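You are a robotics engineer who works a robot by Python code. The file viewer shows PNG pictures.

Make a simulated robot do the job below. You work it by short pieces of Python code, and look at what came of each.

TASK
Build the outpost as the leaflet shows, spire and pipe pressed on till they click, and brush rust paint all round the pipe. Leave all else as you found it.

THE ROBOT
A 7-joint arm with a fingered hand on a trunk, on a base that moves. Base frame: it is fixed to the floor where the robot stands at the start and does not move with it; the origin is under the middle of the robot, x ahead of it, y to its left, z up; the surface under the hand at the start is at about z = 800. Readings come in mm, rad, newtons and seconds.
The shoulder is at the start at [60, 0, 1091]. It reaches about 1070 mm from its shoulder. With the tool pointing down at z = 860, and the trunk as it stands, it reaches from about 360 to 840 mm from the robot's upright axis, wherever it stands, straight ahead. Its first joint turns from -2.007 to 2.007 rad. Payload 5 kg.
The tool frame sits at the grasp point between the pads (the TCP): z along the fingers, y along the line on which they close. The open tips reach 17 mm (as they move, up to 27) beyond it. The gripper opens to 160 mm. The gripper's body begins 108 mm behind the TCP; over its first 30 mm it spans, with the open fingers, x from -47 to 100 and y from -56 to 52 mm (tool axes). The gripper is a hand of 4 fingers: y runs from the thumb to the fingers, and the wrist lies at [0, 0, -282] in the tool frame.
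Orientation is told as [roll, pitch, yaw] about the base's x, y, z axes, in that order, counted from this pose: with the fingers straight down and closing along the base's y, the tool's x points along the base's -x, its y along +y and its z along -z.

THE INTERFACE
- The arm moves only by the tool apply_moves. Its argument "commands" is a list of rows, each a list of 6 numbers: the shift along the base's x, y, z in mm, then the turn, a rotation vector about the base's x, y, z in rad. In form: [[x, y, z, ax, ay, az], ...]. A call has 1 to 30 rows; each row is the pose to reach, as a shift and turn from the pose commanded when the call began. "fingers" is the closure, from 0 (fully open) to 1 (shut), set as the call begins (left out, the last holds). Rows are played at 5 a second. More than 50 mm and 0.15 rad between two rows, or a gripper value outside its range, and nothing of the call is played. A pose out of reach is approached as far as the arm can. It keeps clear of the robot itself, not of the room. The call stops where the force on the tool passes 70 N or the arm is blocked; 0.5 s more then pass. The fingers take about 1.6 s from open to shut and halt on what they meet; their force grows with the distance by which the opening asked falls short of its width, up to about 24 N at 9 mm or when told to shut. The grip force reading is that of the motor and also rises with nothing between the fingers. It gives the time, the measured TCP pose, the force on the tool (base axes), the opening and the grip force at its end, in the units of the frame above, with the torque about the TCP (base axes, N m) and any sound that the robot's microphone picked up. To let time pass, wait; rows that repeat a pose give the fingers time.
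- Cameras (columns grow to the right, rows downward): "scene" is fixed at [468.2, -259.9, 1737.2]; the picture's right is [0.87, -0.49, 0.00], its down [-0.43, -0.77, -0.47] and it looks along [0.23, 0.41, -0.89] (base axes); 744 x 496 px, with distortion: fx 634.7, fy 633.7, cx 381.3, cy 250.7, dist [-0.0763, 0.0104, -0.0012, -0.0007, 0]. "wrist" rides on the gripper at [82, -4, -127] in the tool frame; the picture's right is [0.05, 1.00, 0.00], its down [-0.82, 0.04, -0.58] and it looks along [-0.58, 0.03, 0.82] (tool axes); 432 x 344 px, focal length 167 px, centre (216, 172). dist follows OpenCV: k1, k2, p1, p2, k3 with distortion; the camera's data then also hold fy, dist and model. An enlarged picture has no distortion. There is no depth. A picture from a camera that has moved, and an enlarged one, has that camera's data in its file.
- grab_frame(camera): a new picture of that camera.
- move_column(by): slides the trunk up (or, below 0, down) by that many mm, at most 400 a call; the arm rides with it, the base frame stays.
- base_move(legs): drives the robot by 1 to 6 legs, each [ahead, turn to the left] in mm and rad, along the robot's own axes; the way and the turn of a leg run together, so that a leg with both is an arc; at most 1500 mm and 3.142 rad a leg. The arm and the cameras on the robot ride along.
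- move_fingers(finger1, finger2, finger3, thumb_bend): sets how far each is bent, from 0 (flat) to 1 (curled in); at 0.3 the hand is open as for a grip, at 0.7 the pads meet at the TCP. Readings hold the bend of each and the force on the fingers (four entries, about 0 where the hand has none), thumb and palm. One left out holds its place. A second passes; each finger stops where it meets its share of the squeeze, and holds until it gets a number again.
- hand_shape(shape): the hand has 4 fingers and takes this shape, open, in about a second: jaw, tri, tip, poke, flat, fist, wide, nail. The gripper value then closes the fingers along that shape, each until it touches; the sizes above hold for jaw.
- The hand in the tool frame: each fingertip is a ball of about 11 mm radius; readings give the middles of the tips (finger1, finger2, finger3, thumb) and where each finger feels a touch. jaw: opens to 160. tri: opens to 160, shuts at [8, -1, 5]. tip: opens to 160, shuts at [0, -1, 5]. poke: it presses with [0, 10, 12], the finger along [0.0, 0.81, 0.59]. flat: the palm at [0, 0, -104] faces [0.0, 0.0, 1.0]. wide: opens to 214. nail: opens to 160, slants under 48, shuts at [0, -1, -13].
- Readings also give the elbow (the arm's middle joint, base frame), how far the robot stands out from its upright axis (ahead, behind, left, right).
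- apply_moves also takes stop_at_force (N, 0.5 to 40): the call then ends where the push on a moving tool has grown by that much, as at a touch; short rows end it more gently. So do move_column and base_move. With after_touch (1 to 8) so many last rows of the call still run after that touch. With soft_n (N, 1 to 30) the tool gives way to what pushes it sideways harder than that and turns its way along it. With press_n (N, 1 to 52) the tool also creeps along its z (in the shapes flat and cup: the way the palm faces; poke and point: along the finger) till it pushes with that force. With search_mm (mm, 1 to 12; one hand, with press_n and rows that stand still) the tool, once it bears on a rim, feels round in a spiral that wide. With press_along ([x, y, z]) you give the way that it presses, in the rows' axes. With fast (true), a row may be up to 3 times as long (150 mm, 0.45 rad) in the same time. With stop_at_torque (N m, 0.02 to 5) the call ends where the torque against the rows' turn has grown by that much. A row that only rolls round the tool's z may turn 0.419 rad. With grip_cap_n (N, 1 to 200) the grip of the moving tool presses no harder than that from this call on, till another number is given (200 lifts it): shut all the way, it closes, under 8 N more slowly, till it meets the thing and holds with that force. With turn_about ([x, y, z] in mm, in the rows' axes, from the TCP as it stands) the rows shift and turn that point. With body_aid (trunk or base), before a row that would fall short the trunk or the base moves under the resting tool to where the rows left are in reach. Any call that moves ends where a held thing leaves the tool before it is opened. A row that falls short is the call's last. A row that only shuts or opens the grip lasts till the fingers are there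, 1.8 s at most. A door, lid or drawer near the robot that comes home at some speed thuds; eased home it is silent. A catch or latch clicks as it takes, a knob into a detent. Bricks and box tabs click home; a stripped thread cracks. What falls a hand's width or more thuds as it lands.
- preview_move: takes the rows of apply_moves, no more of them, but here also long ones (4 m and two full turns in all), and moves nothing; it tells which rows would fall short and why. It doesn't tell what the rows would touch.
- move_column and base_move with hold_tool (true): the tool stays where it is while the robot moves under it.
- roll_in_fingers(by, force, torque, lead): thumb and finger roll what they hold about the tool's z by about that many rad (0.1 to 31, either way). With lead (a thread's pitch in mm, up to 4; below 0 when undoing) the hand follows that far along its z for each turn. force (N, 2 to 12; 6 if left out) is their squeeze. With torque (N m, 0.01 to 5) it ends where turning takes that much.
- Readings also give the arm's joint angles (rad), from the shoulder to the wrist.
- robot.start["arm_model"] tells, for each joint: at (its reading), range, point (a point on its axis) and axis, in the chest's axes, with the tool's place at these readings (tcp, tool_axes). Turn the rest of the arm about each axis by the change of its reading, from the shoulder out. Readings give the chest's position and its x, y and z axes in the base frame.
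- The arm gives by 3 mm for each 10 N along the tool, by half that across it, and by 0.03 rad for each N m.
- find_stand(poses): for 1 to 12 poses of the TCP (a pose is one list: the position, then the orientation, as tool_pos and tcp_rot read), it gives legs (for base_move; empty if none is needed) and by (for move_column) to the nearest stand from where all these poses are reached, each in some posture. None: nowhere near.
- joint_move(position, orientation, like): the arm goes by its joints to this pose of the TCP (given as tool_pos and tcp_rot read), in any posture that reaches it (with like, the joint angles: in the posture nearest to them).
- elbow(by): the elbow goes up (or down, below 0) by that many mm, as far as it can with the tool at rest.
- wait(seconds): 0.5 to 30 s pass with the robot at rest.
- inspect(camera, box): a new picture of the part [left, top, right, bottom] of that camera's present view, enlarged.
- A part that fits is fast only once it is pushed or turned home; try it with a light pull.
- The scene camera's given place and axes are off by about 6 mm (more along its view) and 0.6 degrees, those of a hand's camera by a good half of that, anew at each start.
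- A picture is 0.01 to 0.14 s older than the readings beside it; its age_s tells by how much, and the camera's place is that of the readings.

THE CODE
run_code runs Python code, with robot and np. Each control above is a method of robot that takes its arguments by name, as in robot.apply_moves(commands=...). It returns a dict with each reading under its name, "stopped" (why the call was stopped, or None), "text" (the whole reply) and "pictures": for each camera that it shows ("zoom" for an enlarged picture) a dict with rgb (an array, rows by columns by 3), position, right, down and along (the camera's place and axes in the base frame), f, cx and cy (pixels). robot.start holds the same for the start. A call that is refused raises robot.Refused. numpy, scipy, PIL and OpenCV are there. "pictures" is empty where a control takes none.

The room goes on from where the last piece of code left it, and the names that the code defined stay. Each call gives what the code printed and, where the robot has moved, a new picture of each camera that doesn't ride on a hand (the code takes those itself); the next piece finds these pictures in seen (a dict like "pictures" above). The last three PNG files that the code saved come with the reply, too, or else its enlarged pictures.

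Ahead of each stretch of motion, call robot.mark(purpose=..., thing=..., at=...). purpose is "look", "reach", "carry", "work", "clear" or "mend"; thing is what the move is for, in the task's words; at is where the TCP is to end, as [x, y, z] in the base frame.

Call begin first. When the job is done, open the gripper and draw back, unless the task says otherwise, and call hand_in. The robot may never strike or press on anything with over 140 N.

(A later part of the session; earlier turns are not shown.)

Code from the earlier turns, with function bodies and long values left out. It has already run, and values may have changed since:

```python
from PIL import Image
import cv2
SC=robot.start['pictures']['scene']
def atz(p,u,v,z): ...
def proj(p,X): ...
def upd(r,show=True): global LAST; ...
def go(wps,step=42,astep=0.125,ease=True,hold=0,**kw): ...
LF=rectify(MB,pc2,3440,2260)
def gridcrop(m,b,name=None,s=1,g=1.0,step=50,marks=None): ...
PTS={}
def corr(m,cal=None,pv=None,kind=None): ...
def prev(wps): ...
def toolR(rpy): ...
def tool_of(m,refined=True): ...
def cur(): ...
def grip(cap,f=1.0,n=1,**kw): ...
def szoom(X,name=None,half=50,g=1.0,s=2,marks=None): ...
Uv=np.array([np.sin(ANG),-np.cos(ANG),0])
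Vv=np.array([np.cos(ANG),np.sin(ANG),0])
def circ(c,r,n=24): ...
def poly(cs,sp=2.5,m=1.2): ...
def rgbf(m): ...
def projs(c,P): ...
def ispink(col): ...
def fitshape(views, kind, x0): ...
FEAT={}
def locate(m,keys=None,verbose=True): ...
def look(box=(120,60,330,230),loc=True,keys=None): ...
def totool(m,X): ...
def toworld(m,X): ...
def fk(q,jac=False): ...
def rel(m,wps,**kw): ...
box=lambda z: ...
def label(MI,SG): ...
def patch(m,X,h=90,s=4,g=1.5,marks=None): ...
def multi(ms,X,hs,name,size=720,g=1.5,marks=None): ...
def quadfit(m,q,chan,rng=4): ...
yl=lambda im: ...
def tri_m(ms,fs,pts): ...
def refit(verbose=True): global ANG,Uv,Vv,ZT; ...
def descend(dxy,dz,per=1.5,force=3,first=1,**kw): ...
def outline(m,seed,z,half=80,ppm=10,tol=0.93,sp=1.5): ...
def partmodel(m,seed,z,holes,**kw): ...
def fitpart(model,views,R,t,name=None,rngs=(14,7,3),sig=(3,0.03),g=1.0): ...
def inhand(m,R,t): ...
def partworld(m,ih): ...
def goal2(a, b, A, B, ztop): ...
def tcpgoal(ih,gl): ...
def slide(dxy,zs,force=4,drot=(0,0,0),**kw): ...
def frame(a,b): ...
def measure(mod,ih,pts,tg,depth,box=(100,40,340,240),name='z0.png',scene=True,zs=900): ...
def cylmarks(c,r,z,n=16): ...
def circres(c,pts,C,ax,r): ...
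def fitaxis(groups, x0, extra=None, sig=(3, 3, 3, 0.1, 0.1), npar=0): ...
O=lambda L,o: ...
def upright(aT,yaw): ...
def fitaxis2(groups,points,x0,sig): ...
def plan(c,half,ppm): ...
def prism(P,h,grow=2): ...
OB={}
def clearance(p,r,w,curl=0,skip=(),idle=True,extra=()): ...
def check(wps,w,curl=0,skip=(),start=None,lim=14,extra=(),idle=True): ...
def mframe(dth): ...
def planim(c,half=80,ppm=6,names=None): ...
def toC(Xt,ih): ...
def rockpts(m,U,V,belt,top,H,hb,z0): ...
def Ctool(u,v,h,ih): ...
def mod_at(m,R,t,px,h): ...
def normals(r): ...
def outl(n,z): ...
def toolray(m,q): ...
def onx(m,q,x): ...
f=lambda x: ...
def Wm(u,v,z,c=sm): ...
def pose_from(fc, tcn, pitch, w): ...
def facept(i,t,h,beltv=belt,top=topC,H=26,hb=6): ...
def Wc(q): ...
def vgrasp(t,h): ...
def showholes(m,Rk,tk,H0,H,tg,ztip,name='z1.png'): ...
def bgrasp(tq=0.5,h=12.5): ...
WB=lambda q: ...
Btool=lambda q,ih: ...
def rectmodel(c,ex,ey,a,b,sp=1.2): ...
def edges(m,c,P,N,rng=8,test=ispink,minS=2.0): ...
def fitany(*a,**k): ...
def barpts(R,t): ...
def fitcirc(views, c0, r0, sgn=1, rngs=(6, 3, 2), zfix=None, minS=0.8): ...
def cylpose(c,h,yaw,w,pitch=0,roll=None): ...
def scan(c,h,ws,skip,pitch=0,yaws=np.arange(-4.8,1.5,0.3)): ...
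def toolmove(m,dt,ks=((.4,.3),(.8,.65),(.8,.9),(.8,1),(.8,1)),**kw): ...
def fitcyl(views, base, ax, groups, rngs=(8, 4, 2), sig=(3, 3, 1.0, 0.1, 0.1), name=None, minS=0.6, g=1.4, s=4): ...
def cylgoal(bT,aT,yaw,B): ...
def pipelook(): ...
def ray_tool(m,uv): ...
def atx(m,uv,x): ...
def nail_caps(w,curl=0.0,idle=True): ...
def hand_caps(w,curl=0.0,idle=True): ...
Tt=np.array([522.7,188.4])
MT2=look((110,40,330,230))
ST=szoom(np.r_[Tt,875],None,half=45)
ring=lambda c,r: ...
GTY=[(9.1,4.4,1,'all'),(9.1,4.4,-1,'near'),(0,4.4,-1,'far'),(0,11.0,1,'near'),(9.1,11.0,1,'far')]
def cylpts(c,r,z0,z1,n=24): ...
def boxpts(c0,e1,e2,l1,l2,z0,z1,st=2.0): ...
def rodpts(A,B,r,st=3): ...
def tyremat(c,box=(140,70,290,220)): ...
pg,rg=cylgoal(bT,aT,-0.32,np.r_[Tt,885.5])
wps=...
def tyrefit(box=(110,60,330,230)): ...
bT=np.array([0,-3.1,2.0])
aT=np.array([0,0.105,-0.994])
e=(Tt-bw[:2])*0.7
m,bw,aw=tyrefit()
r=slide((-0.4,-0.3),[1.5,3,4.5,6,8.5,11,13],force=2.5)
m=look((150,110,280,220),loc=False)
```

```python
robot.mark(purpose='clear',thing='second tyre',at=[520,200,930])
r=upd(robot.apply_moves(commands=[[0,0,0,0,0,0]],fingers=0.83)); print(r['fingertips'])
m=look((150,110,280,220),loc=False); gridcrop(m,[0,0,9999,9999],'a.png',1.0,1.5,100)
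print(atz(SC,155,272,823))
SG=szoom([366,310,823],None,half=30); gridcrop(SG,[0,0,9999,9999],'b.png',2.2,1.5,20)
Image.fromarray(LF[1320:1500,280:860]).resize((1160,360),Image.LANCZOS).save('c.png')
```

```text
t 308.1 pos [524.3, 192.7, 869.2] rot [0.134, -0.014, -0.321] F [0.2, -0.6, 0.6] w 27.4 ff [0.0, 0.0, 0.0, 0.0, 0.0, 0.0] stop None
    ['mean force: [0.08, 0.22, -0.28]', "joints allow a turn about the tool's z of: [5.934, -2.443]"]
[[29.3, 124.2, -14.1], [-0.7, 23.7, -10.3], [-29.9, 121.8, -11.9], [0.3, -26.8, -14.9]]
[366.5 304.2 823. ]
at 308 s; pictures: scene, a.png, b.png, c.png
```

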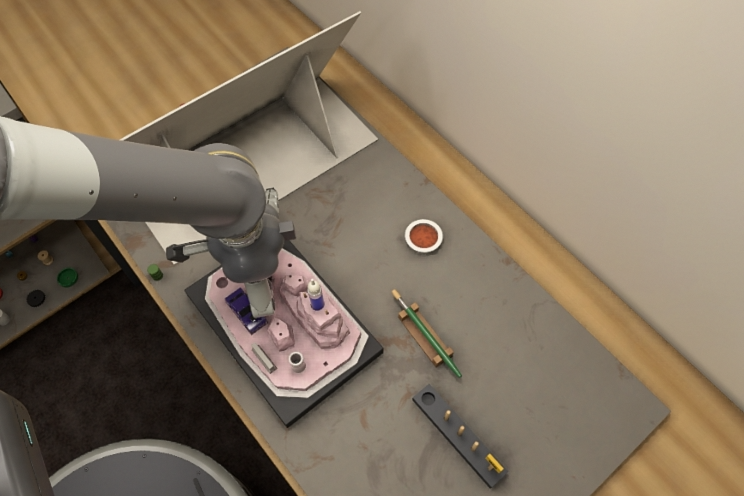

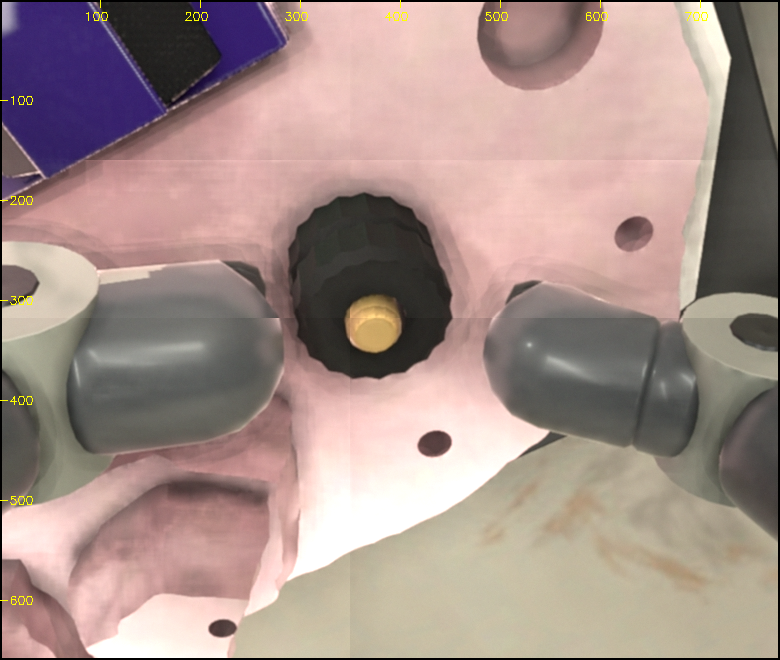

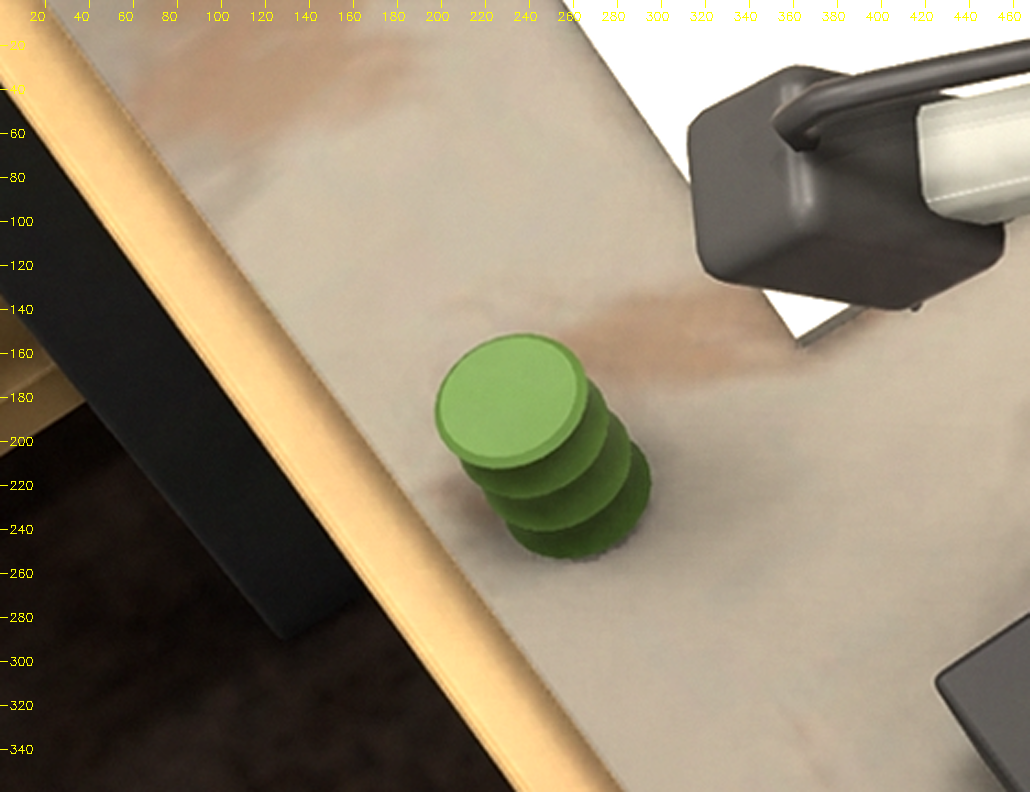

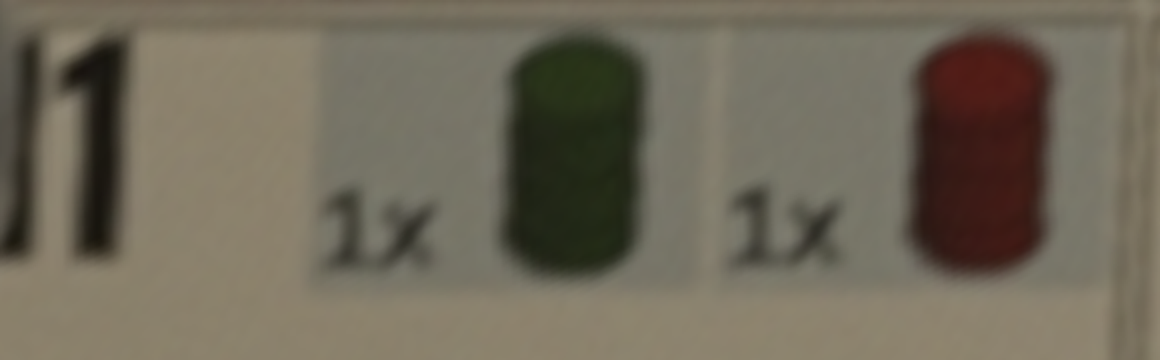

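```python
OB['tyre2']=cylpts(Tt,11.5,864.3,873.5)
cs=corr(SG); B0=atz(cs,262,220.5,813.3)
for h in (24,26,28,30): print(h,proj(cs,B0+[0,0,h]))
for H,Rb in [(26,9.0),(27,8.8)]:
    GB=[(H,Rb,0,'far'),(H,Rb,-1,'near'),(0,Rb,1,'near')]
    bg,ag=fitcyl([SG],B0,np.array([0,0,1.]),GB,rngs=(6,3,2),sig=(5,5,0.05,0.001,0.001),name='a.png' if H==26 else 'b.png',minS=0.3,g=1.5)
# hole depths
print(FEAT['hg'],FEAT['hr'],FEAT['h1'])
cs1=corr(ST)
S=szoom(np.r_[480,219,855],None,half=25); gridcrop(MT2,[220,300,580,520],'c.png',3,1.3,20,marks=[proj(corr(MT2),np.r_[495.8+9.33*np.cos(t),223.9+9.33*np.sin(t),z]) for t in np.linspace(0,6.28,24) for z in (855.2,845.2)])
```

```text
24 [233.5 180.5]
26 [231.1 177.1]
28 [228.6 173.7]
30 [226.2 170.2]
cyl base [375.23, 299.2, 813.3] tilt [0.1 0. ] n [20, 19, 19] med 0.01
cyl base [375.3, 298.76, 813.3] tilt [ 0.2 -0.9] n [20, 18, 18] med 0.18
[495.8 223.9   9.3] [463.2 213.8   9.3] [534.7 233.3   3.3]
at 308 s; pictures: a.png, b.png, c.png
```

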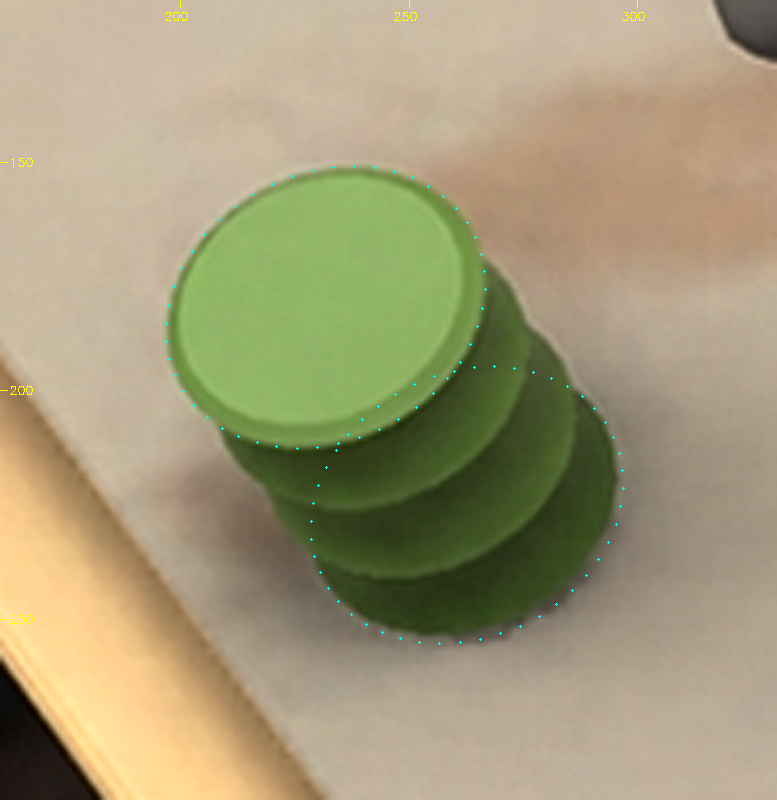

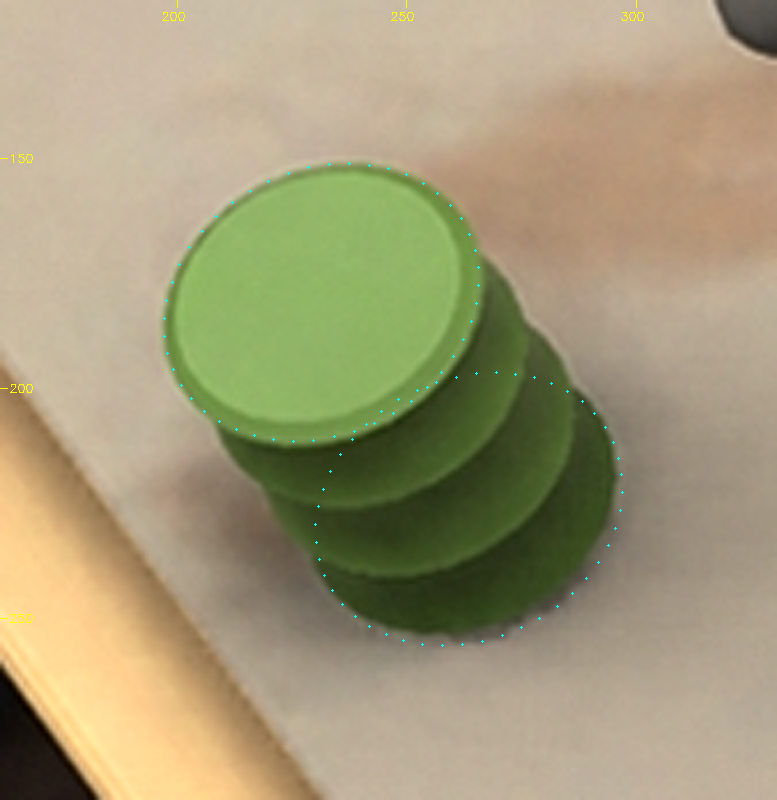

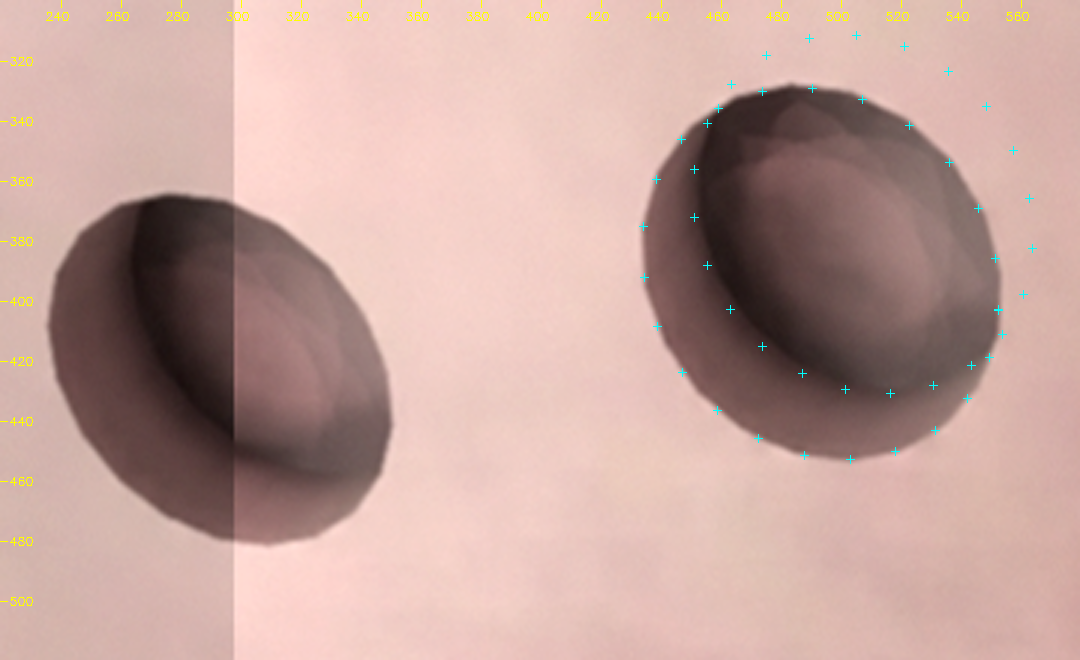

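```python
SHAPE='tip'
GBc=np.array([375.2,299.2,813.3]); OB['green']=cylpts(GBc,9,813.3,840)
HG=np.r_[FEAT['hg'][:2],855.2]; HR=np.r_[FEAT['hr'][:2],855.2]
print('pick'); scan(GBc,22,[(30,0),(14,1.65)],('green',))
print('hg'); scan(HG-[0,0,7],22,[(14,1.65),(26,0)],('green','base'))
print('hg base');
for yaw in np.arange(-4.8,1.5,0.3):
    p,rp=cylpose(HG-[0,0,7],22,yaw,14); cl=clearance(p,rp,14,1.65,skip=('green',)); 
    caps=[c for c in hand_caps(14,1.65) if c[0].startswith('idle')]; R=toolR(rp)
    d=min(np.linalg.norm(OB['base']-(p+R@c[1]),axis=1).min()-c[3] for c in caps); print('%.1f %.1f'%(yaw,d),end=' | ')
OB['green2']=cylpts(HG,9,855,872)
print('hr'); scan(HR-[0,0,7],22,[(14,1.65),(26,0)],('green','base'))
del OB['green2']
```

```text
pick
-4.8 [('panel', 24.2, 'wrist'), ('plinth', 42.0, 'thmid'), ('base', 55.0, 'thmid')]
-4.5 [('panel', 22.0, 'wrist'), ('gussets', 49.9, 'thprox'), ('plinth', 50.7, 'thtip')]
-4.2 [('panel', 20.1, 'wrist'), ('gussets', 45.9, 'thprox'), ('plinth', 56.1, 'thtip')]
-3.9 [('panel', 18.5, 'body'), ('gussets', 51.2, 'thprox'), ('plinth', 51.5, 'f2tip')]
-3.6 [('panel', 17.7, 'wrist'), ('plinth', 43.2, 'idle30'), ('base', 60.2, 'idlem30')]
-3.3 [('plinth', 13.7, 'idle30'), ('panel', 17.5, 'wrist'), ('base', 33.8, 'idlem30')]
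-3.0 [('plinth', -9.1, 'idle30'), ('base', 6.3, 'idle30'), ('panel', 18.0, 'wrist')]
-2.7 [('base', -8.9, 'idle30'), ('plinth', -7.8, 'idle30'), ('car', 5.7, 'idle30')]
-2.4 [('plinth', -9.2, 'idle-30'), ('base', -7.1, 'idle30'), ('car', 8.1, 'idle-30')]
-2.1 [('base', -9.0, 'idle-30'), ('plinth', -8.5, 'idle-30'), ('panel', 3.8, 'cam')]
-1.8 [('plinth', -7.6, 'idle-30'), ('base', -6.3, 'idle-30'), ('panel', 0.9, 'cam')]
-1.5 [('gussets', 1.3, 'idle30'), ('plinth', 10.2, 'idle-30'), ('panel', 11.4, 'cam')]
-1.2 [('gussets', 8.8, 'idle30'), ('panel', 29.3, 'wrist'), ('plinth', 39.9, 'idle-30')]
-0.9 [('gussets', -9.2, 'idle-30'), ('panel', 26.5, 'body'), ('plinth', 52.6, 'thtip')]
-0.6 [('gussets', 14.5, 'idlem-30'), ('panel', 31.8, 'wrist'), ('plinth', 46.0, 'thtip')]
-0.3 [('panel', 27.5, 'idle30'), ('plinth', 37.3, 'thtip'), ('gussets', 41.3, 'idlem-30')]
-0.0 [('plinth', 27.8, 'thmid'), ('panel', 32.0, 'wrist'), ('base', 50.2, 'thmid')]
0.3 [('plinth', 21.1, 'thmid'), ('panel', 28.5, 'idle-30'), ('base', 38.3, 'thprox')]
0.6 [('plinth', 20.1, 'thmid'), ('panel', 26.1, 'body'), ('base', 31.1, 'thprox')]
0.9 [('plinth', 25.0, 'thmid'), ('panel', 28.3, 'wrist'), ('base', 33.2, 'thprox')]
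1.2 [('panel', 26.2, 'wrist'), ('plinth', 32.8, 'thmid'), ('base', 43.2, 'thprox')]
hg
-4.8 [('tyre2', 9.2, 'thtip'), ('tyre1', 10.4, 'thtip'), ('tpost', 16.7, 'thtip')]
-4.5 [('tyre2', 16.4, 'thtip'), ('tyre1', 17.2, 'thtip'), ('plinth', 18.6, 'thnail')]
-4.2 [('car', 16.0, 'f2tip'), ('plinth', 18.6, 'thnail'), ('tyre2', 21.8, 'thtip')]
-3.9 [('car', 8.3, 'idle30'), ('plinth', 18.6, 'thnail'), ('tyre2', 22.5, 'f2tip')]
-3.6 [('car', -1.5, 'idle30'), ('rockC', 10.7, 'idle30'), ('barrier', 11.5, 'idle30')]
-3.3 [('rockC', -5.5, 'idle30'), ('car', 5.5, 'f2tip'), ('tyre2', 9.9, 'f2tip')]
-3.0 [('slab', -10.6, 'idle30'), ('rockD', -10.1, 'idle30'), ('rockA', -5.2, 'idle30')]
-2.7 [('rockB', -10.2, 'idle30'), ('slab', -9.3, 'idle30'), ('rockD', -5.6, 'idle30')]
-2.4 [('rockA', -10.2, 'idle-30'), ('rockD', -10.0, 'idle-30'), ('slab', -9.8, 'idle-30')]
-2.1 [('rockB', -10.4, 'idle-30'), ('slab', -10.1, 'idle-30'), ('tyre2', -0.9, 'f2tip')]
-1.8 [('tyre2', 6.9, 'f2tip'), ('slab', 8.9, 'idle-30'), ('tyre1', 9.4, 'f2tip')]
-1.5 [('tyre2', 14.9, 'f2tip'), ('tyre1', 15.9, 'f2tip'), ('plinth', 18.6, 'thnail')]
-1.2 [('car', 17.2, 'thtip'), ('plinth', 18.6, 'thnail'), ('tyre2', 20.6, 'f2tip')]
-0.9 [('car', 10.5, 'thtip'), ('plinth', 18.6, 'thnail'), ('tyre2', 23.8, 'thtip')]
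-0.6 [('car', 5.1, 'thtip'), ('tyre2', 18.4, 'thtip'), ('plinth', 18.7, 'thnail')]
-0.3 [('car', 2.4, 'thtip'), ('tyre2', 12.2, 'thtip'), ('gussets', 12.5, 'idle30')]
-0.0 [('tyre2', 4.0, 'thtip'), ('car', 4.8, 'thtip'), ('tyre1', 6.3, 'thtip')]
0.3 [('tyre2', -3.2, 'thtip'), ('tyre1', 0.6, 'thtip'), ('gussets', 2.0, 'idle-30')]
0.6 [('tyre2', -7.0, 'thtip'), ('tpost', -3.2, 'thtip'), ('tyre1', -1.9, 'thtip')]
0.9 [('tyre2', -5.0, 'thtip'), ('tyre1', -0.5, 'thtip'), ('tpost', -0.4, 'thtip')]
1.2 [('tyre2', 1.5, 'thtip'), ('tyre1', 4.3, 'thtip'), ('tpost', 8.0, 'thtip')]
hg base
-4.8 34.9 | -4.5 30.2 | -4.2 18.6 | -3.9 8.4 | -3.6 8.3 | -3.3 8.4 | -3.0 8.3 | -2.7 8.5 | -2.4 8.3 | -2.1 8.4 | -1.8 8.5 | -1.5 8.6 | -1.2 11.4 | -0.9 11.0 | -0.6 26.4 | -0.3 48.8 | -0.0 66.2 | 0.3 69.3 | 0.6 53.8 | 0.9 39.2 | 1.2 33.0 | hr
-4.8 [('green2', -7.4, 'thtip'), ('tyre2', 12.2, 'thmid'), ('car', 12.2, 'thtip')]
-4.5 [('green2', -12.1, 'thtip'), ('car', 18.2, 'thtip'), ('plinth', 18.7, 'thnail')]
-4.2 [('green2', -11.1, 'thtip'), ('car', 13.9, 'f2tip'), ('plinth', 18.6, 'thnail')]
-3.9 [('green2', -4.4, 'thtip'), ('car', 7.5, 'f2tip'), ('plinth', 18.6, 'thnail')]
-3.6 [('car', 2.5, 'f2tip'), ('green2', 3.3, 'thtip'), ('barrier', 13.7, 'idle30')]
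-3.3 [('car', 0.1, 'f2tip'), ('rockC', 5.8, 'idle30'), ('barrier', 8.5, 'idle30')]
-3.0 [('rockC', -6.7, 'idle30'), ('car', -0.7, 'f2tip'), ('barrier', 13.0, 'idle-30')]
-2.7 [('slab', -9.3, 'idle30'), ('rockD', -6.9, 'idle30'), ('rockA', -2.8, 'idle30')]
-2.4 [('rockB', -10.7, 'idle30'), ('slab', -9.5, 'idle30'), ('rockC', -6.6, 'idle-30')]
-2.1 [('slab', -10.1, 'idle-30'), ('rockB', -5.0, 'idle-30'), ('rockD', -4.5, 'idle-30')]
-1.8 [('rockB', -10.7, 'idle-30'), ('slab', -10.3, 'idle-30'), ('green2', -2.1, 'f2tip')]
-1.5 [('green2', -8.5, 'f2tip'), ('tyre2', 15.5, 'f2mid'), ('car', 17.3, 'f2tip')]
-1.2 [('green2', -9.7, 'f2tip'), ('car', 14.9, 'thtip'), ('plinth', 18.6, 'thnail')]
-0.9 [('green2', -6.0, 'f2tip'), ('car', 8.6, 'thtip'), ('plinth', 18.6, 'thnail')]
-0.6 [('green2', 1.3, 'f2tip'), ('car', 2.2, 'thtip'), ('plinth', 18.6, 'thnail')]
-0.3 [('car', -1.6, 'thtip'), ('green2', 8.2, 'f2tip'), ('gussets', 13.6, 'idle30')]
-0.0 [('car', -3.3, 'thtip'), ('green2', 13.4, 'f2tip'), ('gussets', 15.1, 'idle-30')]
0.3 [('car', -3.4, 'thtip'), ('green2', 17.4, 'thtip'), ('plinth', 18.6, 'thnail')]
0.6 [('car', -2.2, 'thtip'), ('green2', 12.3, 'thtip'), ('tyre2', 18.3, 'thmid')]
0.9 [('car', 0.7, 'thtip'), ('green2', 6.8, 'thtip'), ('tyre2', 11.4, 'thmid')]
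1.2 [('green2', -0.1, 'thtip'), ('car', 5.8, 'thtip'), ('tyre2', 9.3, 'thmid')]
at 308 s; pictures: none, as the robot has not moved
```

```python
def scan2(c,h,ws,skip,pitch=0,yaws=np.arange(-4.9,1.4,0.05),top=6):
    out=[]
    for yaw in yaws:
        p,rp=cylpose(c,h,yaw,ws[0][0],pitch); cl={}
        for w,cu in ws:
            for n,v in clearance(p,rp,w,cu,skip=skip).items():
                if n not in cl or v[0]<cl[n][0]: cl[n]=v
        s=sorted(cl.items(),key=lambda kv:kv[1][0])[:3]; out.append((s[0][1][0],yaw,[(n,round(float(v[0]),1),v[1]) for n,v in s]))
    pk=[o for i,o in enumerate(out) if o[0]>=max(q[0] for q in out[max(0,i-3):i+4])]
    for o in sorted(pk,key=lambda o:-o[0])[:top]: print('  %.2f'%o[1],o[2])
far=('green','base','plinth','post1','post2','post3','sign','rack','dish','brush','rest','wall')
OB['b1']=cylpts(HG,9,855,872); print('red second'); scan2(HR-[0,0,6.5],22,[(14,1.65),(22,0)],far)
OB['b1']=cylpts(HR,9,855,872); print('green second'); scan2(HG-[0,0,6.5],22,[(14,1.65),(22,0)],far)
del OB['b1']
im,px=planim(np.r_[480,219,855],70,6,['car','tyre1','tyre2','slab','rockB'])
for c in(HG,HR): cv2.circle(im,px((c-np.r_[480,219,855])@Uv,(c-np.r_[480,219,855])@Vv),54,(0,0,0),1)
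Image.fromarray(im).save('a.png')
```

```text
red second
  -3.55 [('car', 3.6, 'f2tip'), ('b1', 4.5, 'thtip'), ('barrier', 10.2, 'idle30')]
  1.00 [('car', 3.6, 'thtip'), ('b1', 4.7, 'thtip'), ('tyre2', 11.6, 'thmid')]
  -0.55 [('car', 2.6, 'thtip'), ('b1', 2.7, 'f2tip'), ('gussets', 21.6, 'idle30')]
  -2.85 [('car', 1.1, 'f2tip'), ('slab', 2.5, 'idle30'), ('rockD', 4.0, 'idle30')]
  -2.30 [('slab', -3.4, 'idle30'), ('rockD', -2.1, 'idle-30'), ('rockB', -1.9, 'idle30')]
  -1.70 [('b1', -3.8, 'f2tip'), ('slab', -2.6, 'idle-30'), ('rockB', -1.6, 'idle-30')]
green second
  -0.05 [('car', 5.8, 'thtip'), ('tyre2', 5.9, 'thtip'), ('gussets', 7.1, 'idle30')]
  -0.40 [('b1', 4.7, 'thtip'), ('car', 4.7, 'thtip'), ('tyre2', 14.7, 'thtip')]
  -3.20 [('rockC', 2.2, 'idle30'), ('car', 3.1, 'idle-30'), ('slab', 3.3, 'idle30')]
  1.20 [('b1', 1.6, 'f2tip'), ('tyre2', 2.4, 'thtip'), ('tyre1', 5.4, 'thtip')]
  -3.70 [('car', 1.6, 'idle30'), ('b1', 2.5, 'f2tip'), ('barrier', 14.3, 'idle30')]
  -3.45 [('rockC', 0.9, 'idle30'), ('car', 1.8, 'idle30'), ('b1', 8.0, 'f2tip')]
at 308 s; pictures: a.png
```

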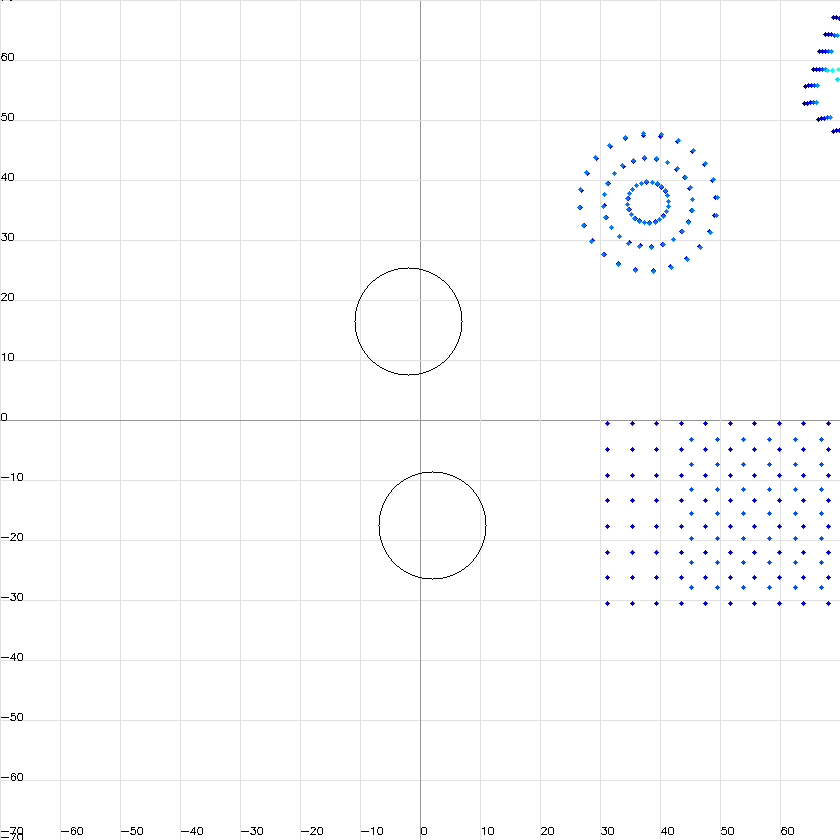

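```python
SHAPE='nail'; p,r_=cur()
wps=[(p+[0,0,22],r_),((490,225,935),(0.05,0,-0.3))]
check(wps,27,0,skip=(),lim=12)
r=go(wps,step=30)
robot.mark(purpose='reach',thing='green barrel',at=[375,300,840])
r=upd(robot.hand_shape(shape='tip')); SHAPE='tip'
pg,rg=cylpose(GBc,22,-0.3,14); print(pg,rg)
wps=[((410,270,915),rg),(pg+[0,-3,45],rg),(pg+[0,0,32],rg)]
check(wps,160,0,skip=(),lim=30); check(wps+[(pg,rg)],34,0,skip=(),lim=30); print(prev(wps))
```

```text
clear: {'tyre2': (5.7, 'thnail', [524, 190, 879]), 'tpost': (11.7, 'thtip', [524, 190, 879])}
t 309.4 pos [492.3, 225.4, 933.6] rot [0.047, -0.01, -0.299] F [0.1, 0.1, -0.6] w 27.1 ff [0.0, 0.0, 0.0, 0.0, 0.0, 0.0] stop None
    ["joints allow a turn about the tool's z of: [6.109, -2.443]"]
t 310.3 pos [492.2, 225.4, 933.2] rot [0.047, -0.01, -0.299] F [-0.8, 0.0, -0.3] w 159.2 ff [0.1, 0.0, 0.0, 0.0, 0.0, 0.1] stop None
[375.4 299.9 840.3] (0.056657223796034, 0, -0.3)
clear: {'gussets': (-4.0, 'idle-30', [413, 269, 916]), 'panel': (9.7, 'idle30', [377, 296, 886])}
clear: {'gussets': (-3.9, 'idle-30', [412, 269, 915]), 'green': (6.9, 'thtip', [375, 300, 840]), 'panel': (9.6, 'idle30', [376, 296, 886])}
every row is in reach
at 310 s; pictures: scene
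```

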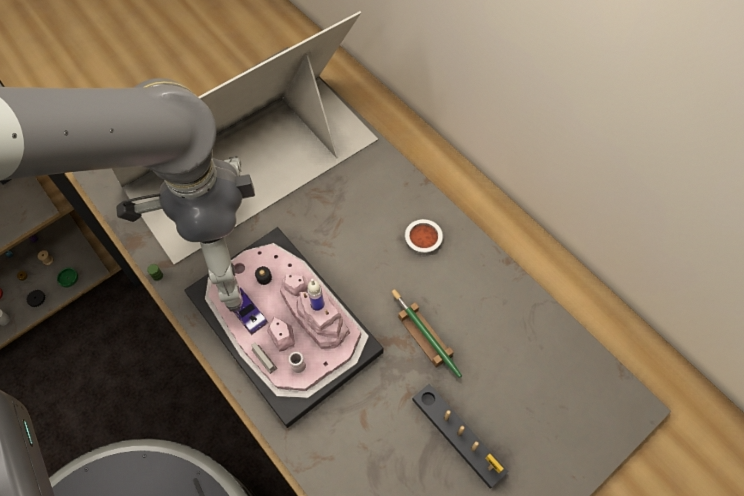

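```python
pg,rg=cylpose(GBc,22,-0.35,14)
wps=[((425,222,925),rg),((385,238,900),rg),((376,275,877),rg),(pg+[0,-4,27],rg)]
check(wps[:1],160,0,skip=(),lim=30); check(wps,70,0,skip=(),lim=30); check(wps+[(pg+[0,0,15],rg),(pg,rg)],34,0,skip=(),lim=30); print(prev(wps))
```

```text
clear: {'gussets': (25.6, 'idle30', [469, 223, 931])}
clear: {'panel': (19.6, 'idle30', [375, 296, 867]), 'gussets': (21.7, 'idle-30', [381, 256, 889]), 'green': (25.3, 'f2tip', [376, 282, 874])}
clear: {'green': (6.9, 'thtip', [375, 300, 840]), 'panel': (20.5, 'idle30', [375, 297, 863]), 'gussets': (21.6, 'idle-30', [380, 258, 887])}
every row is in reach
at 310 s; pictures: scene
```

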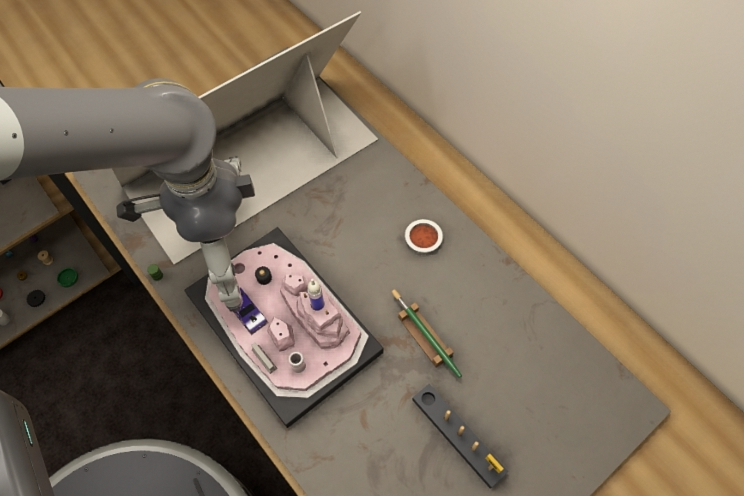

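```python
r=go(wps,step=28,hold=1,fingers=0.79); print(r['fingertips'])
GB=[(26,9.0,0,'far'),(26,9.0,-1,'near'),(0,9.0,1,'near')]
MG1=look((140,60,290,220),loc=False)
bg,ag=fitcyl([MG1],GBc,np.array([0,0,1.]),GB,rngs=(16,6,3),sig=(5,5,0.05,0.002,0.002),name='b.png',minS=0.3,g=1.5)
print(np.round(totool(MG1,bg),2)); gridcrop(MG1,[0,0,9999,9999],'a.png',1.0,1.2,100)
```

```text
t 312.6 pos [373.0, 298.3, 868.1] rot [0.057, -0.002, -0.346] F [-0.2, -0.3, -0.5] w 40.4 ff [0.0, 0.1, 0.0, 0.0, 0.0, 0.1] stop None
    ["joints allow a turn about the tool's z of: [4.887, -2.967]"]
[[29.6, 122.7, -12.6], [0.6, 28.3, 6.0], [-30.3, 125.1, -14.5], [0.1, -35.2, 4.2]]
cyl base [375.41, 299.71, 813.25] tilt [-4.7  1. ] n [21, 18, 18] med 0.22
[-1.4 -0.9 54. ]
at 313 s; pictures: scene, b.png, a.png
```

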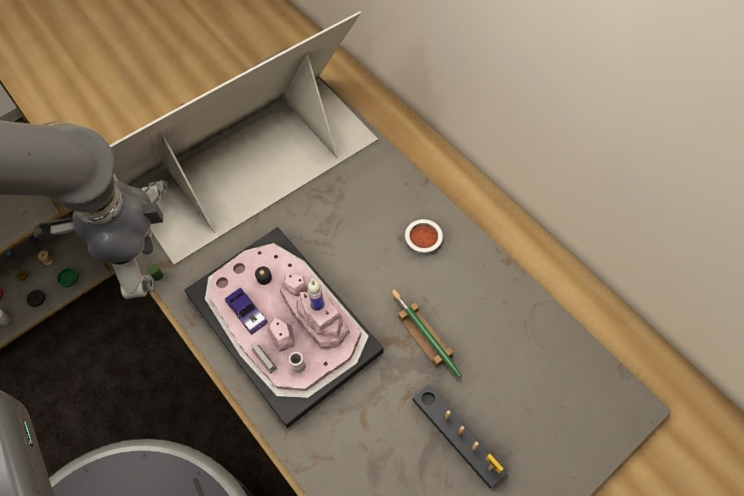

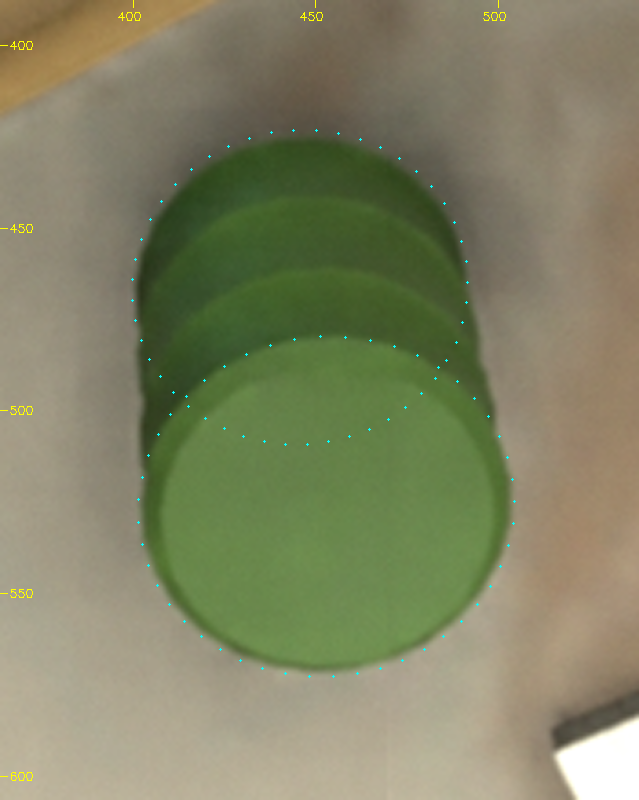

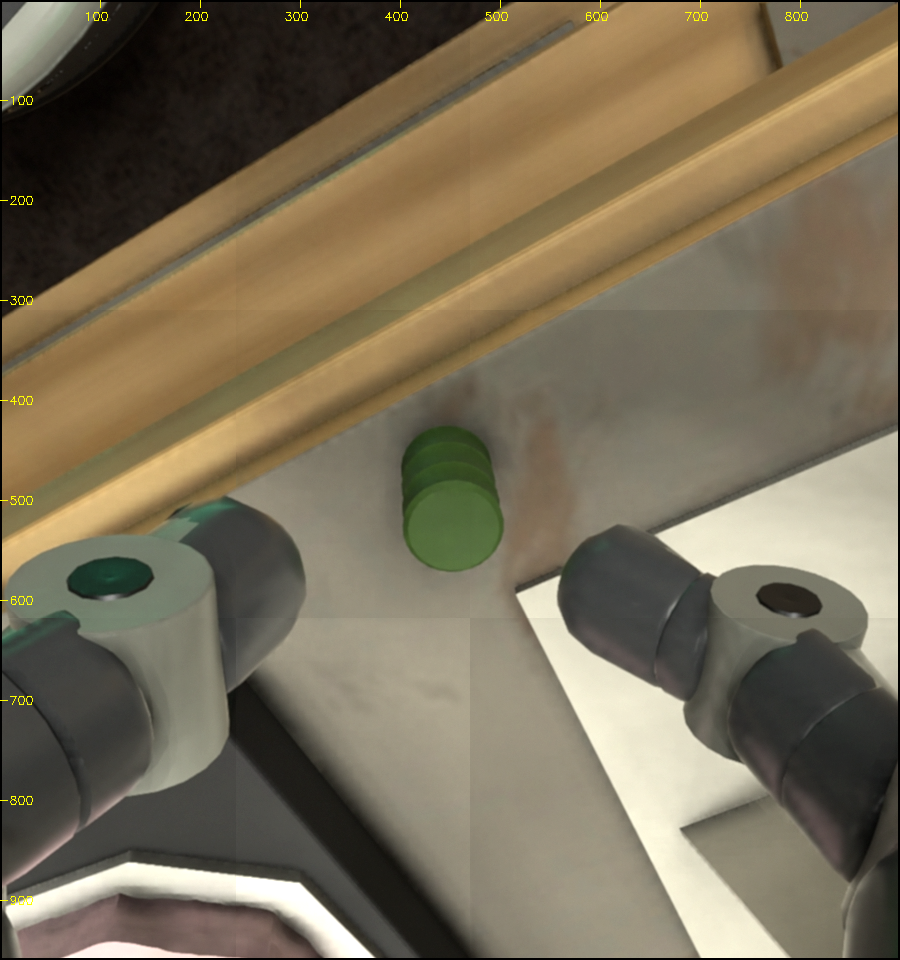

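```python
x=fitcirc([MG1,SG],np.array([375.3,299.4,839.8]),7.9,sgn=-1,rngs=(3,2,1.5),minS=0.3)
x=fitcirc([MG1],np.array([375.3,299.4,x[2]]),7.9,sgn=-1,rngs=(3,2,1.5),zfix=x[2],minS=0.3)
for H,Rb in[(25,8.75),(25.5,8.75),(26,8.75)]:
    GB=[(H,Rb,0,'far'),(H,Rb,-1,'near'),(0.6,Rb,1,'near')]
    bg,ag=fitcyl([MG1],GBc,np.array([0,0,1.]),GB,rngs=(6,3,2),sig=(5,5,0.05,0.0005,0.0005),name='b.png' if H==25.5 else None,minS=0.3,g=1.5)
```

```text
circle [375.29, 299.59, 839.61, 7.88] n [47, 48] med 0.08
circle [375.42, 299.69, 839.61, 7.87] n [47] med 0.04
cyl base [375.4, 299.71, 813.33] tilt [ 0.3 -0. ] n [21, 18, 18] med 0.06
cyl base [375.33, 299.72, 813.33] tilt [-0.1  0. ] n [21, 18, 18] med 0.09
cyl base [375.26, 299.73, 813.3] tilt [-0.3  0.1] n [21, 18, 18] med 0.04
at 313 s; pictures: b.png
```

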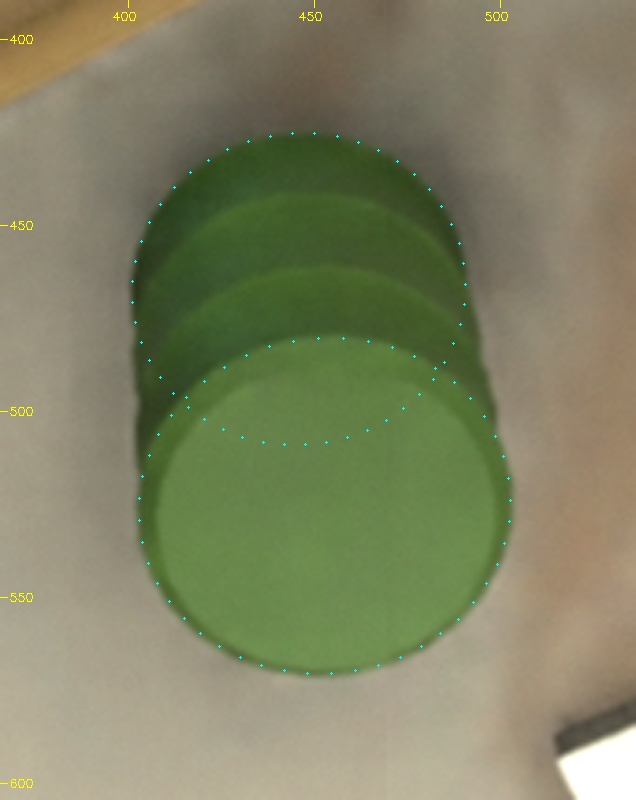

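```python
GB=[(26.3,7.87,-1,'all'),(25.4,8.75,0,'far'),(25.4,8.75,-1,'near'),(0.7,8.75,1,'near')]
p,R=tool_of(MG1); pg=bg+[0,0,22]-R@np.array([-0.3,-1.0,5]); d=pg-p; print(d)
rows=[[float(x) for x in np.r_[d[:2]*k,d[2]*q,0,0,0]] for k,q in((.4,.25),(.7,.55),(.75,.8),(.75,.95),(.75,1),(.75,1))]
r=upd(robot.apply_moves(commands=rows,stop_at_force=3)); print(r['fingertips'])
def barmat(c,box=(150,100,280,220)):
    m=look(box,loc=False)
    b,a=fitcyl([m],np.array(c),np.array([0,0,1.]),GB,rngs=(12,6,3),sig=(5,5,0.05,0.002,0.002),minS=0.3,g=1.5)
    print('grip point in tool',np.round(totool(m,b+[0,0,22]),2)); gridcrop(m,[0,0,9999,9999],'a.png',1.1,1.4,100); return m,b
MG2,bg=barmat(bg)
```

```text
[  1.9   2.3 -26.8]
t 314.3 pos [376.4, 300.3, 841.1] rot [0.057, -0.002, -0.346] F [-0.1, 0.4, 0.5] w 34.8 ff [0.0, 0.0, 0.0, 0.1, 0.0, 0.0] stop None
    ["joints allow a turn about the tool's z of: [4.887, -3.142]"]
[[30.4, 120.8, -12.4], [0.6, 28.3, 6.0], [-30.3, 125.1, -14.5], [0.3, -30.5, 3.7]]
cyl base [376.1, 298.28, 813.39] tilt [3.1 0.1] n [40, 21, 17, 18] med 0.13
grip point in tool [-0.2 -0.6  8.3]
at 314 s; pictures: scene, a.png
```

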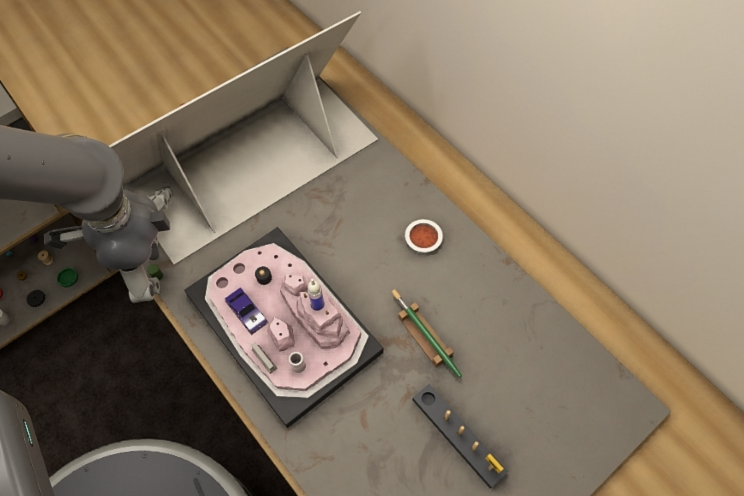

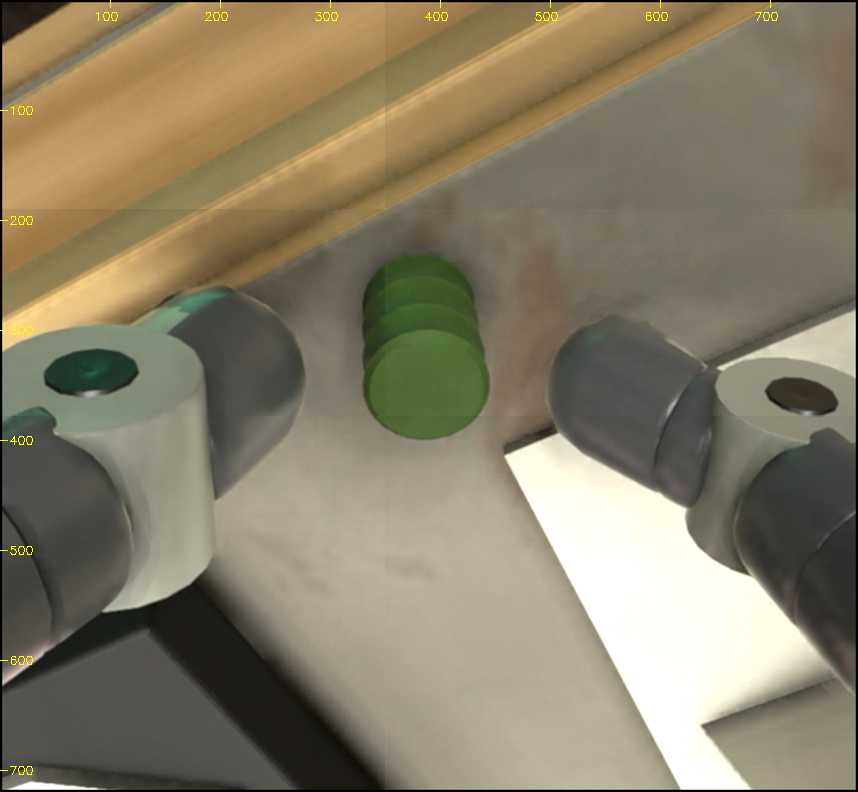

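```python
print(tool_of(MG2)[0])
b,a=fitcyl([MG2],bg,np.array([0,0,1.]),GB,rngs=(4,2,1.5),sig=(5,5,5,0.002,0.002),minS=0.3,g=1.5,name='b.png')
print('grip point in tool',np.round(totool(MG2,b+[0,0,22]),2))
```

```text
[375.9 298.5 843.7]
cyl base [374.8, 298.58, 816.21] tilt [-1.8  0.9] n [36, 21, 17, 18] med 0.03
grip point in tool [ 1.1 -0.6  5.5]
at 314 s; pictures: b.png
```

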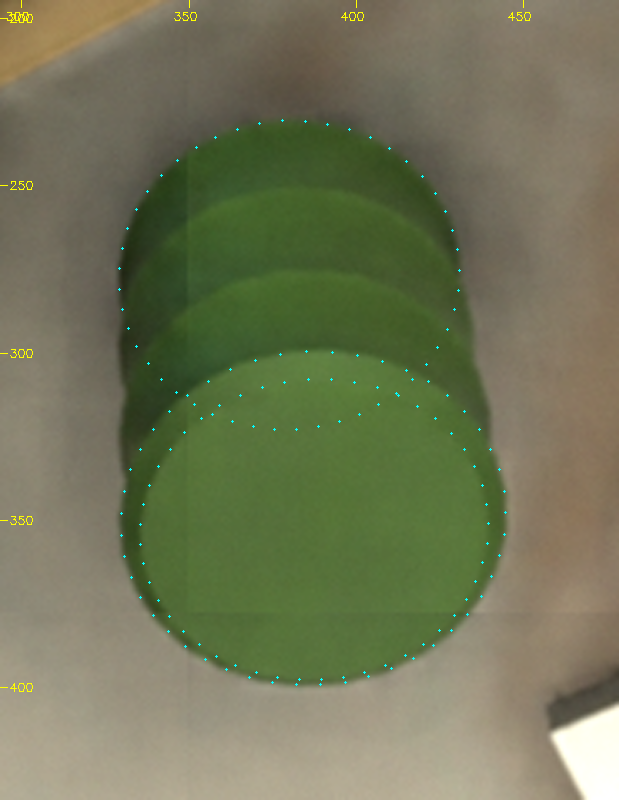

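```python
r=grip(6); normals(r)
assert r['width']>11
robot.mark(purpose='carry',thing='green barrel',at=[496,225,875])
r=upd(robot.apply_moves(commands=[[0,0,3,0,0,0],[0,-2,10,0,0,0],[0,-6,18,0,0,0]])); normals(r)
def barhand(bT,aT,box=(150,100,280,220),loc=False,name='b.png',sig=(3,3,3,0.1,0.1)):
    m=look(box,loc=loc); p,R=tool_of(m)
    b,a=fitcyl([m],p+R@bT,R@aT,GB,rngs=(10,5,2,1.5),sig=sig,minS=0.3,g=1.5,name=name)
    print('in tool',np.round(totool(m,b),2).tolist(),np.round(a@R,3).tolist()); return m,b,a,totool(m,b),a@R
m,bw,aw,bT,aT=barhand(np.array([1.0,-2.0,27.5]),np.array([0,0.057,-1]))
```

```text
t 316.0 pos [376.2, 300.3, 841.2] rot [0.057, -0.002, -0.346] F [-0.8, -0.1, 0.7] w 16.8 ff [0.0, 4.3, 0.0, 0.0, 4.3, 0.0] stop None
    ['mean force: [-0.14, 0.19, 0.31]', 'touch: [-, [-0.4, 9.5, 5.6], -, [-0.1, -8.3, 4.8]]', "joints allow a turn about the tool's z of: [4.887, -3.142]"]
   grip 5.9 [[31.0, 114.4, -5.7], [-0.8, 18.9, 5.9], [-30.3, 112.8, -5.8], [0.4, -18.9, 4.0]] [0.11, 0.67, 0.11, 0.66]
  tip 1 len 9.4 side 2 down -2
  tip 3 len 10.6 side -3 down 4
t 317.1 pos [377.2, 295.7, 860.5] rot [0.057, -0.002, -0.346] F [-0.7, -1.1, 0.6] w 16.8 ff [0.1, 4.3, 0.0, 0.0, 4.3, 0.1] stop None
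    ['touch: [-, [-0.6, 9.5, 5.2], -, [-0.2, -7.6, 3.4]]', "joints allow a turn about the tool's z of: [4.887, -2.967]"]
  tip 1 len 9.4 side 1 down -4
  tip 3 len 11.3 side -3 down -3
cyl base [376.31, 295.0, 834.68] tilt [-6.3 -4.5] n [20, 21, 16, 18] med 0.03
in tool [0.86, -1.1, 26.75] [0.004, 0.052, -0.999]
at 317 s; pictures: scene, b.png
```

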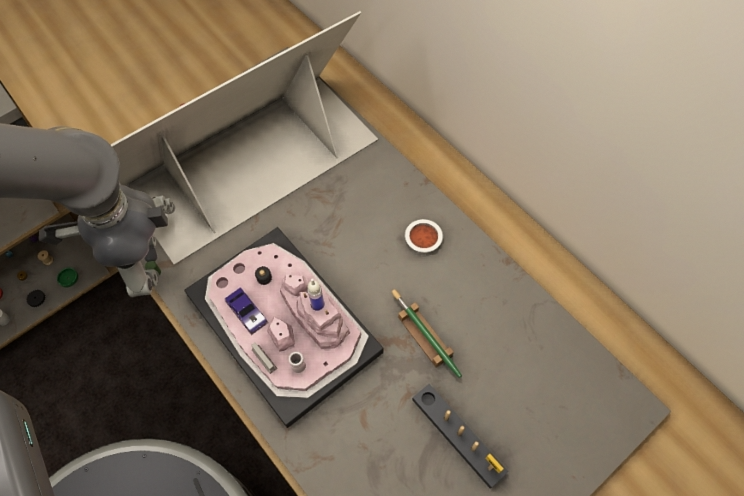

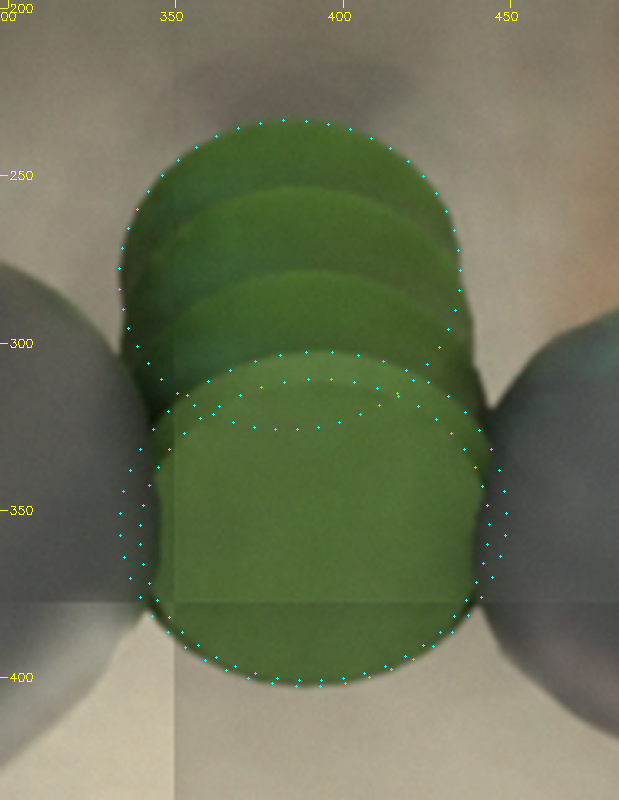

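```python
pg,rg=cylgoal(bT,aT,-1.15,HG+[0,0,4]); print(pg,rg)
wps=[((381,258,888),(0.055,0,-0.35)),((410,228,905),(0.055,0,-0.5)),((470,222,905),(0.054,0,-1.0)),(pg+[-3,0,10],rg),(pg,rg)]
ex=[('barrel',bT+aT*8,bT+aT*20,11)]
check(wps,17,0.7,skip=('green',),lim=25,extra=ex); check(wps,17,1.65,skip=('green',),lim=25); print(prev(wps))
```

```text
[496.  222.9 886. ] (np.float64(0.05162733946713236), np.float64(0.004281690186850003), -1.15)
clear: {'base': (1.0, 'barrel', [496, 223, 886]), 'plinth': (20.1, 'barrel', [496, 223, 886]), 'car': (20.6, 'thtip', [496, 223, 886]), 'tyre2': (21.5, 'f2tip', [496, 223, 886]), 'tyre1': (22.5, 'barrel', [496, 223, 886]), 'gussets': (22.5, 'idle-30', [388, 251, 892])}
clear: {'base': (10.7, 'thnail', [496, 223, 886]), 'car': (20.6, 'thtip', [496, 223, 886]), 'tyre2': (21.5, 'f2tip', [496, 223, 886]), 'tyre1': (24.9, 'f2tip', [496, 223, 886])}
every row is in reach
at 317 s; pictures: scene
```

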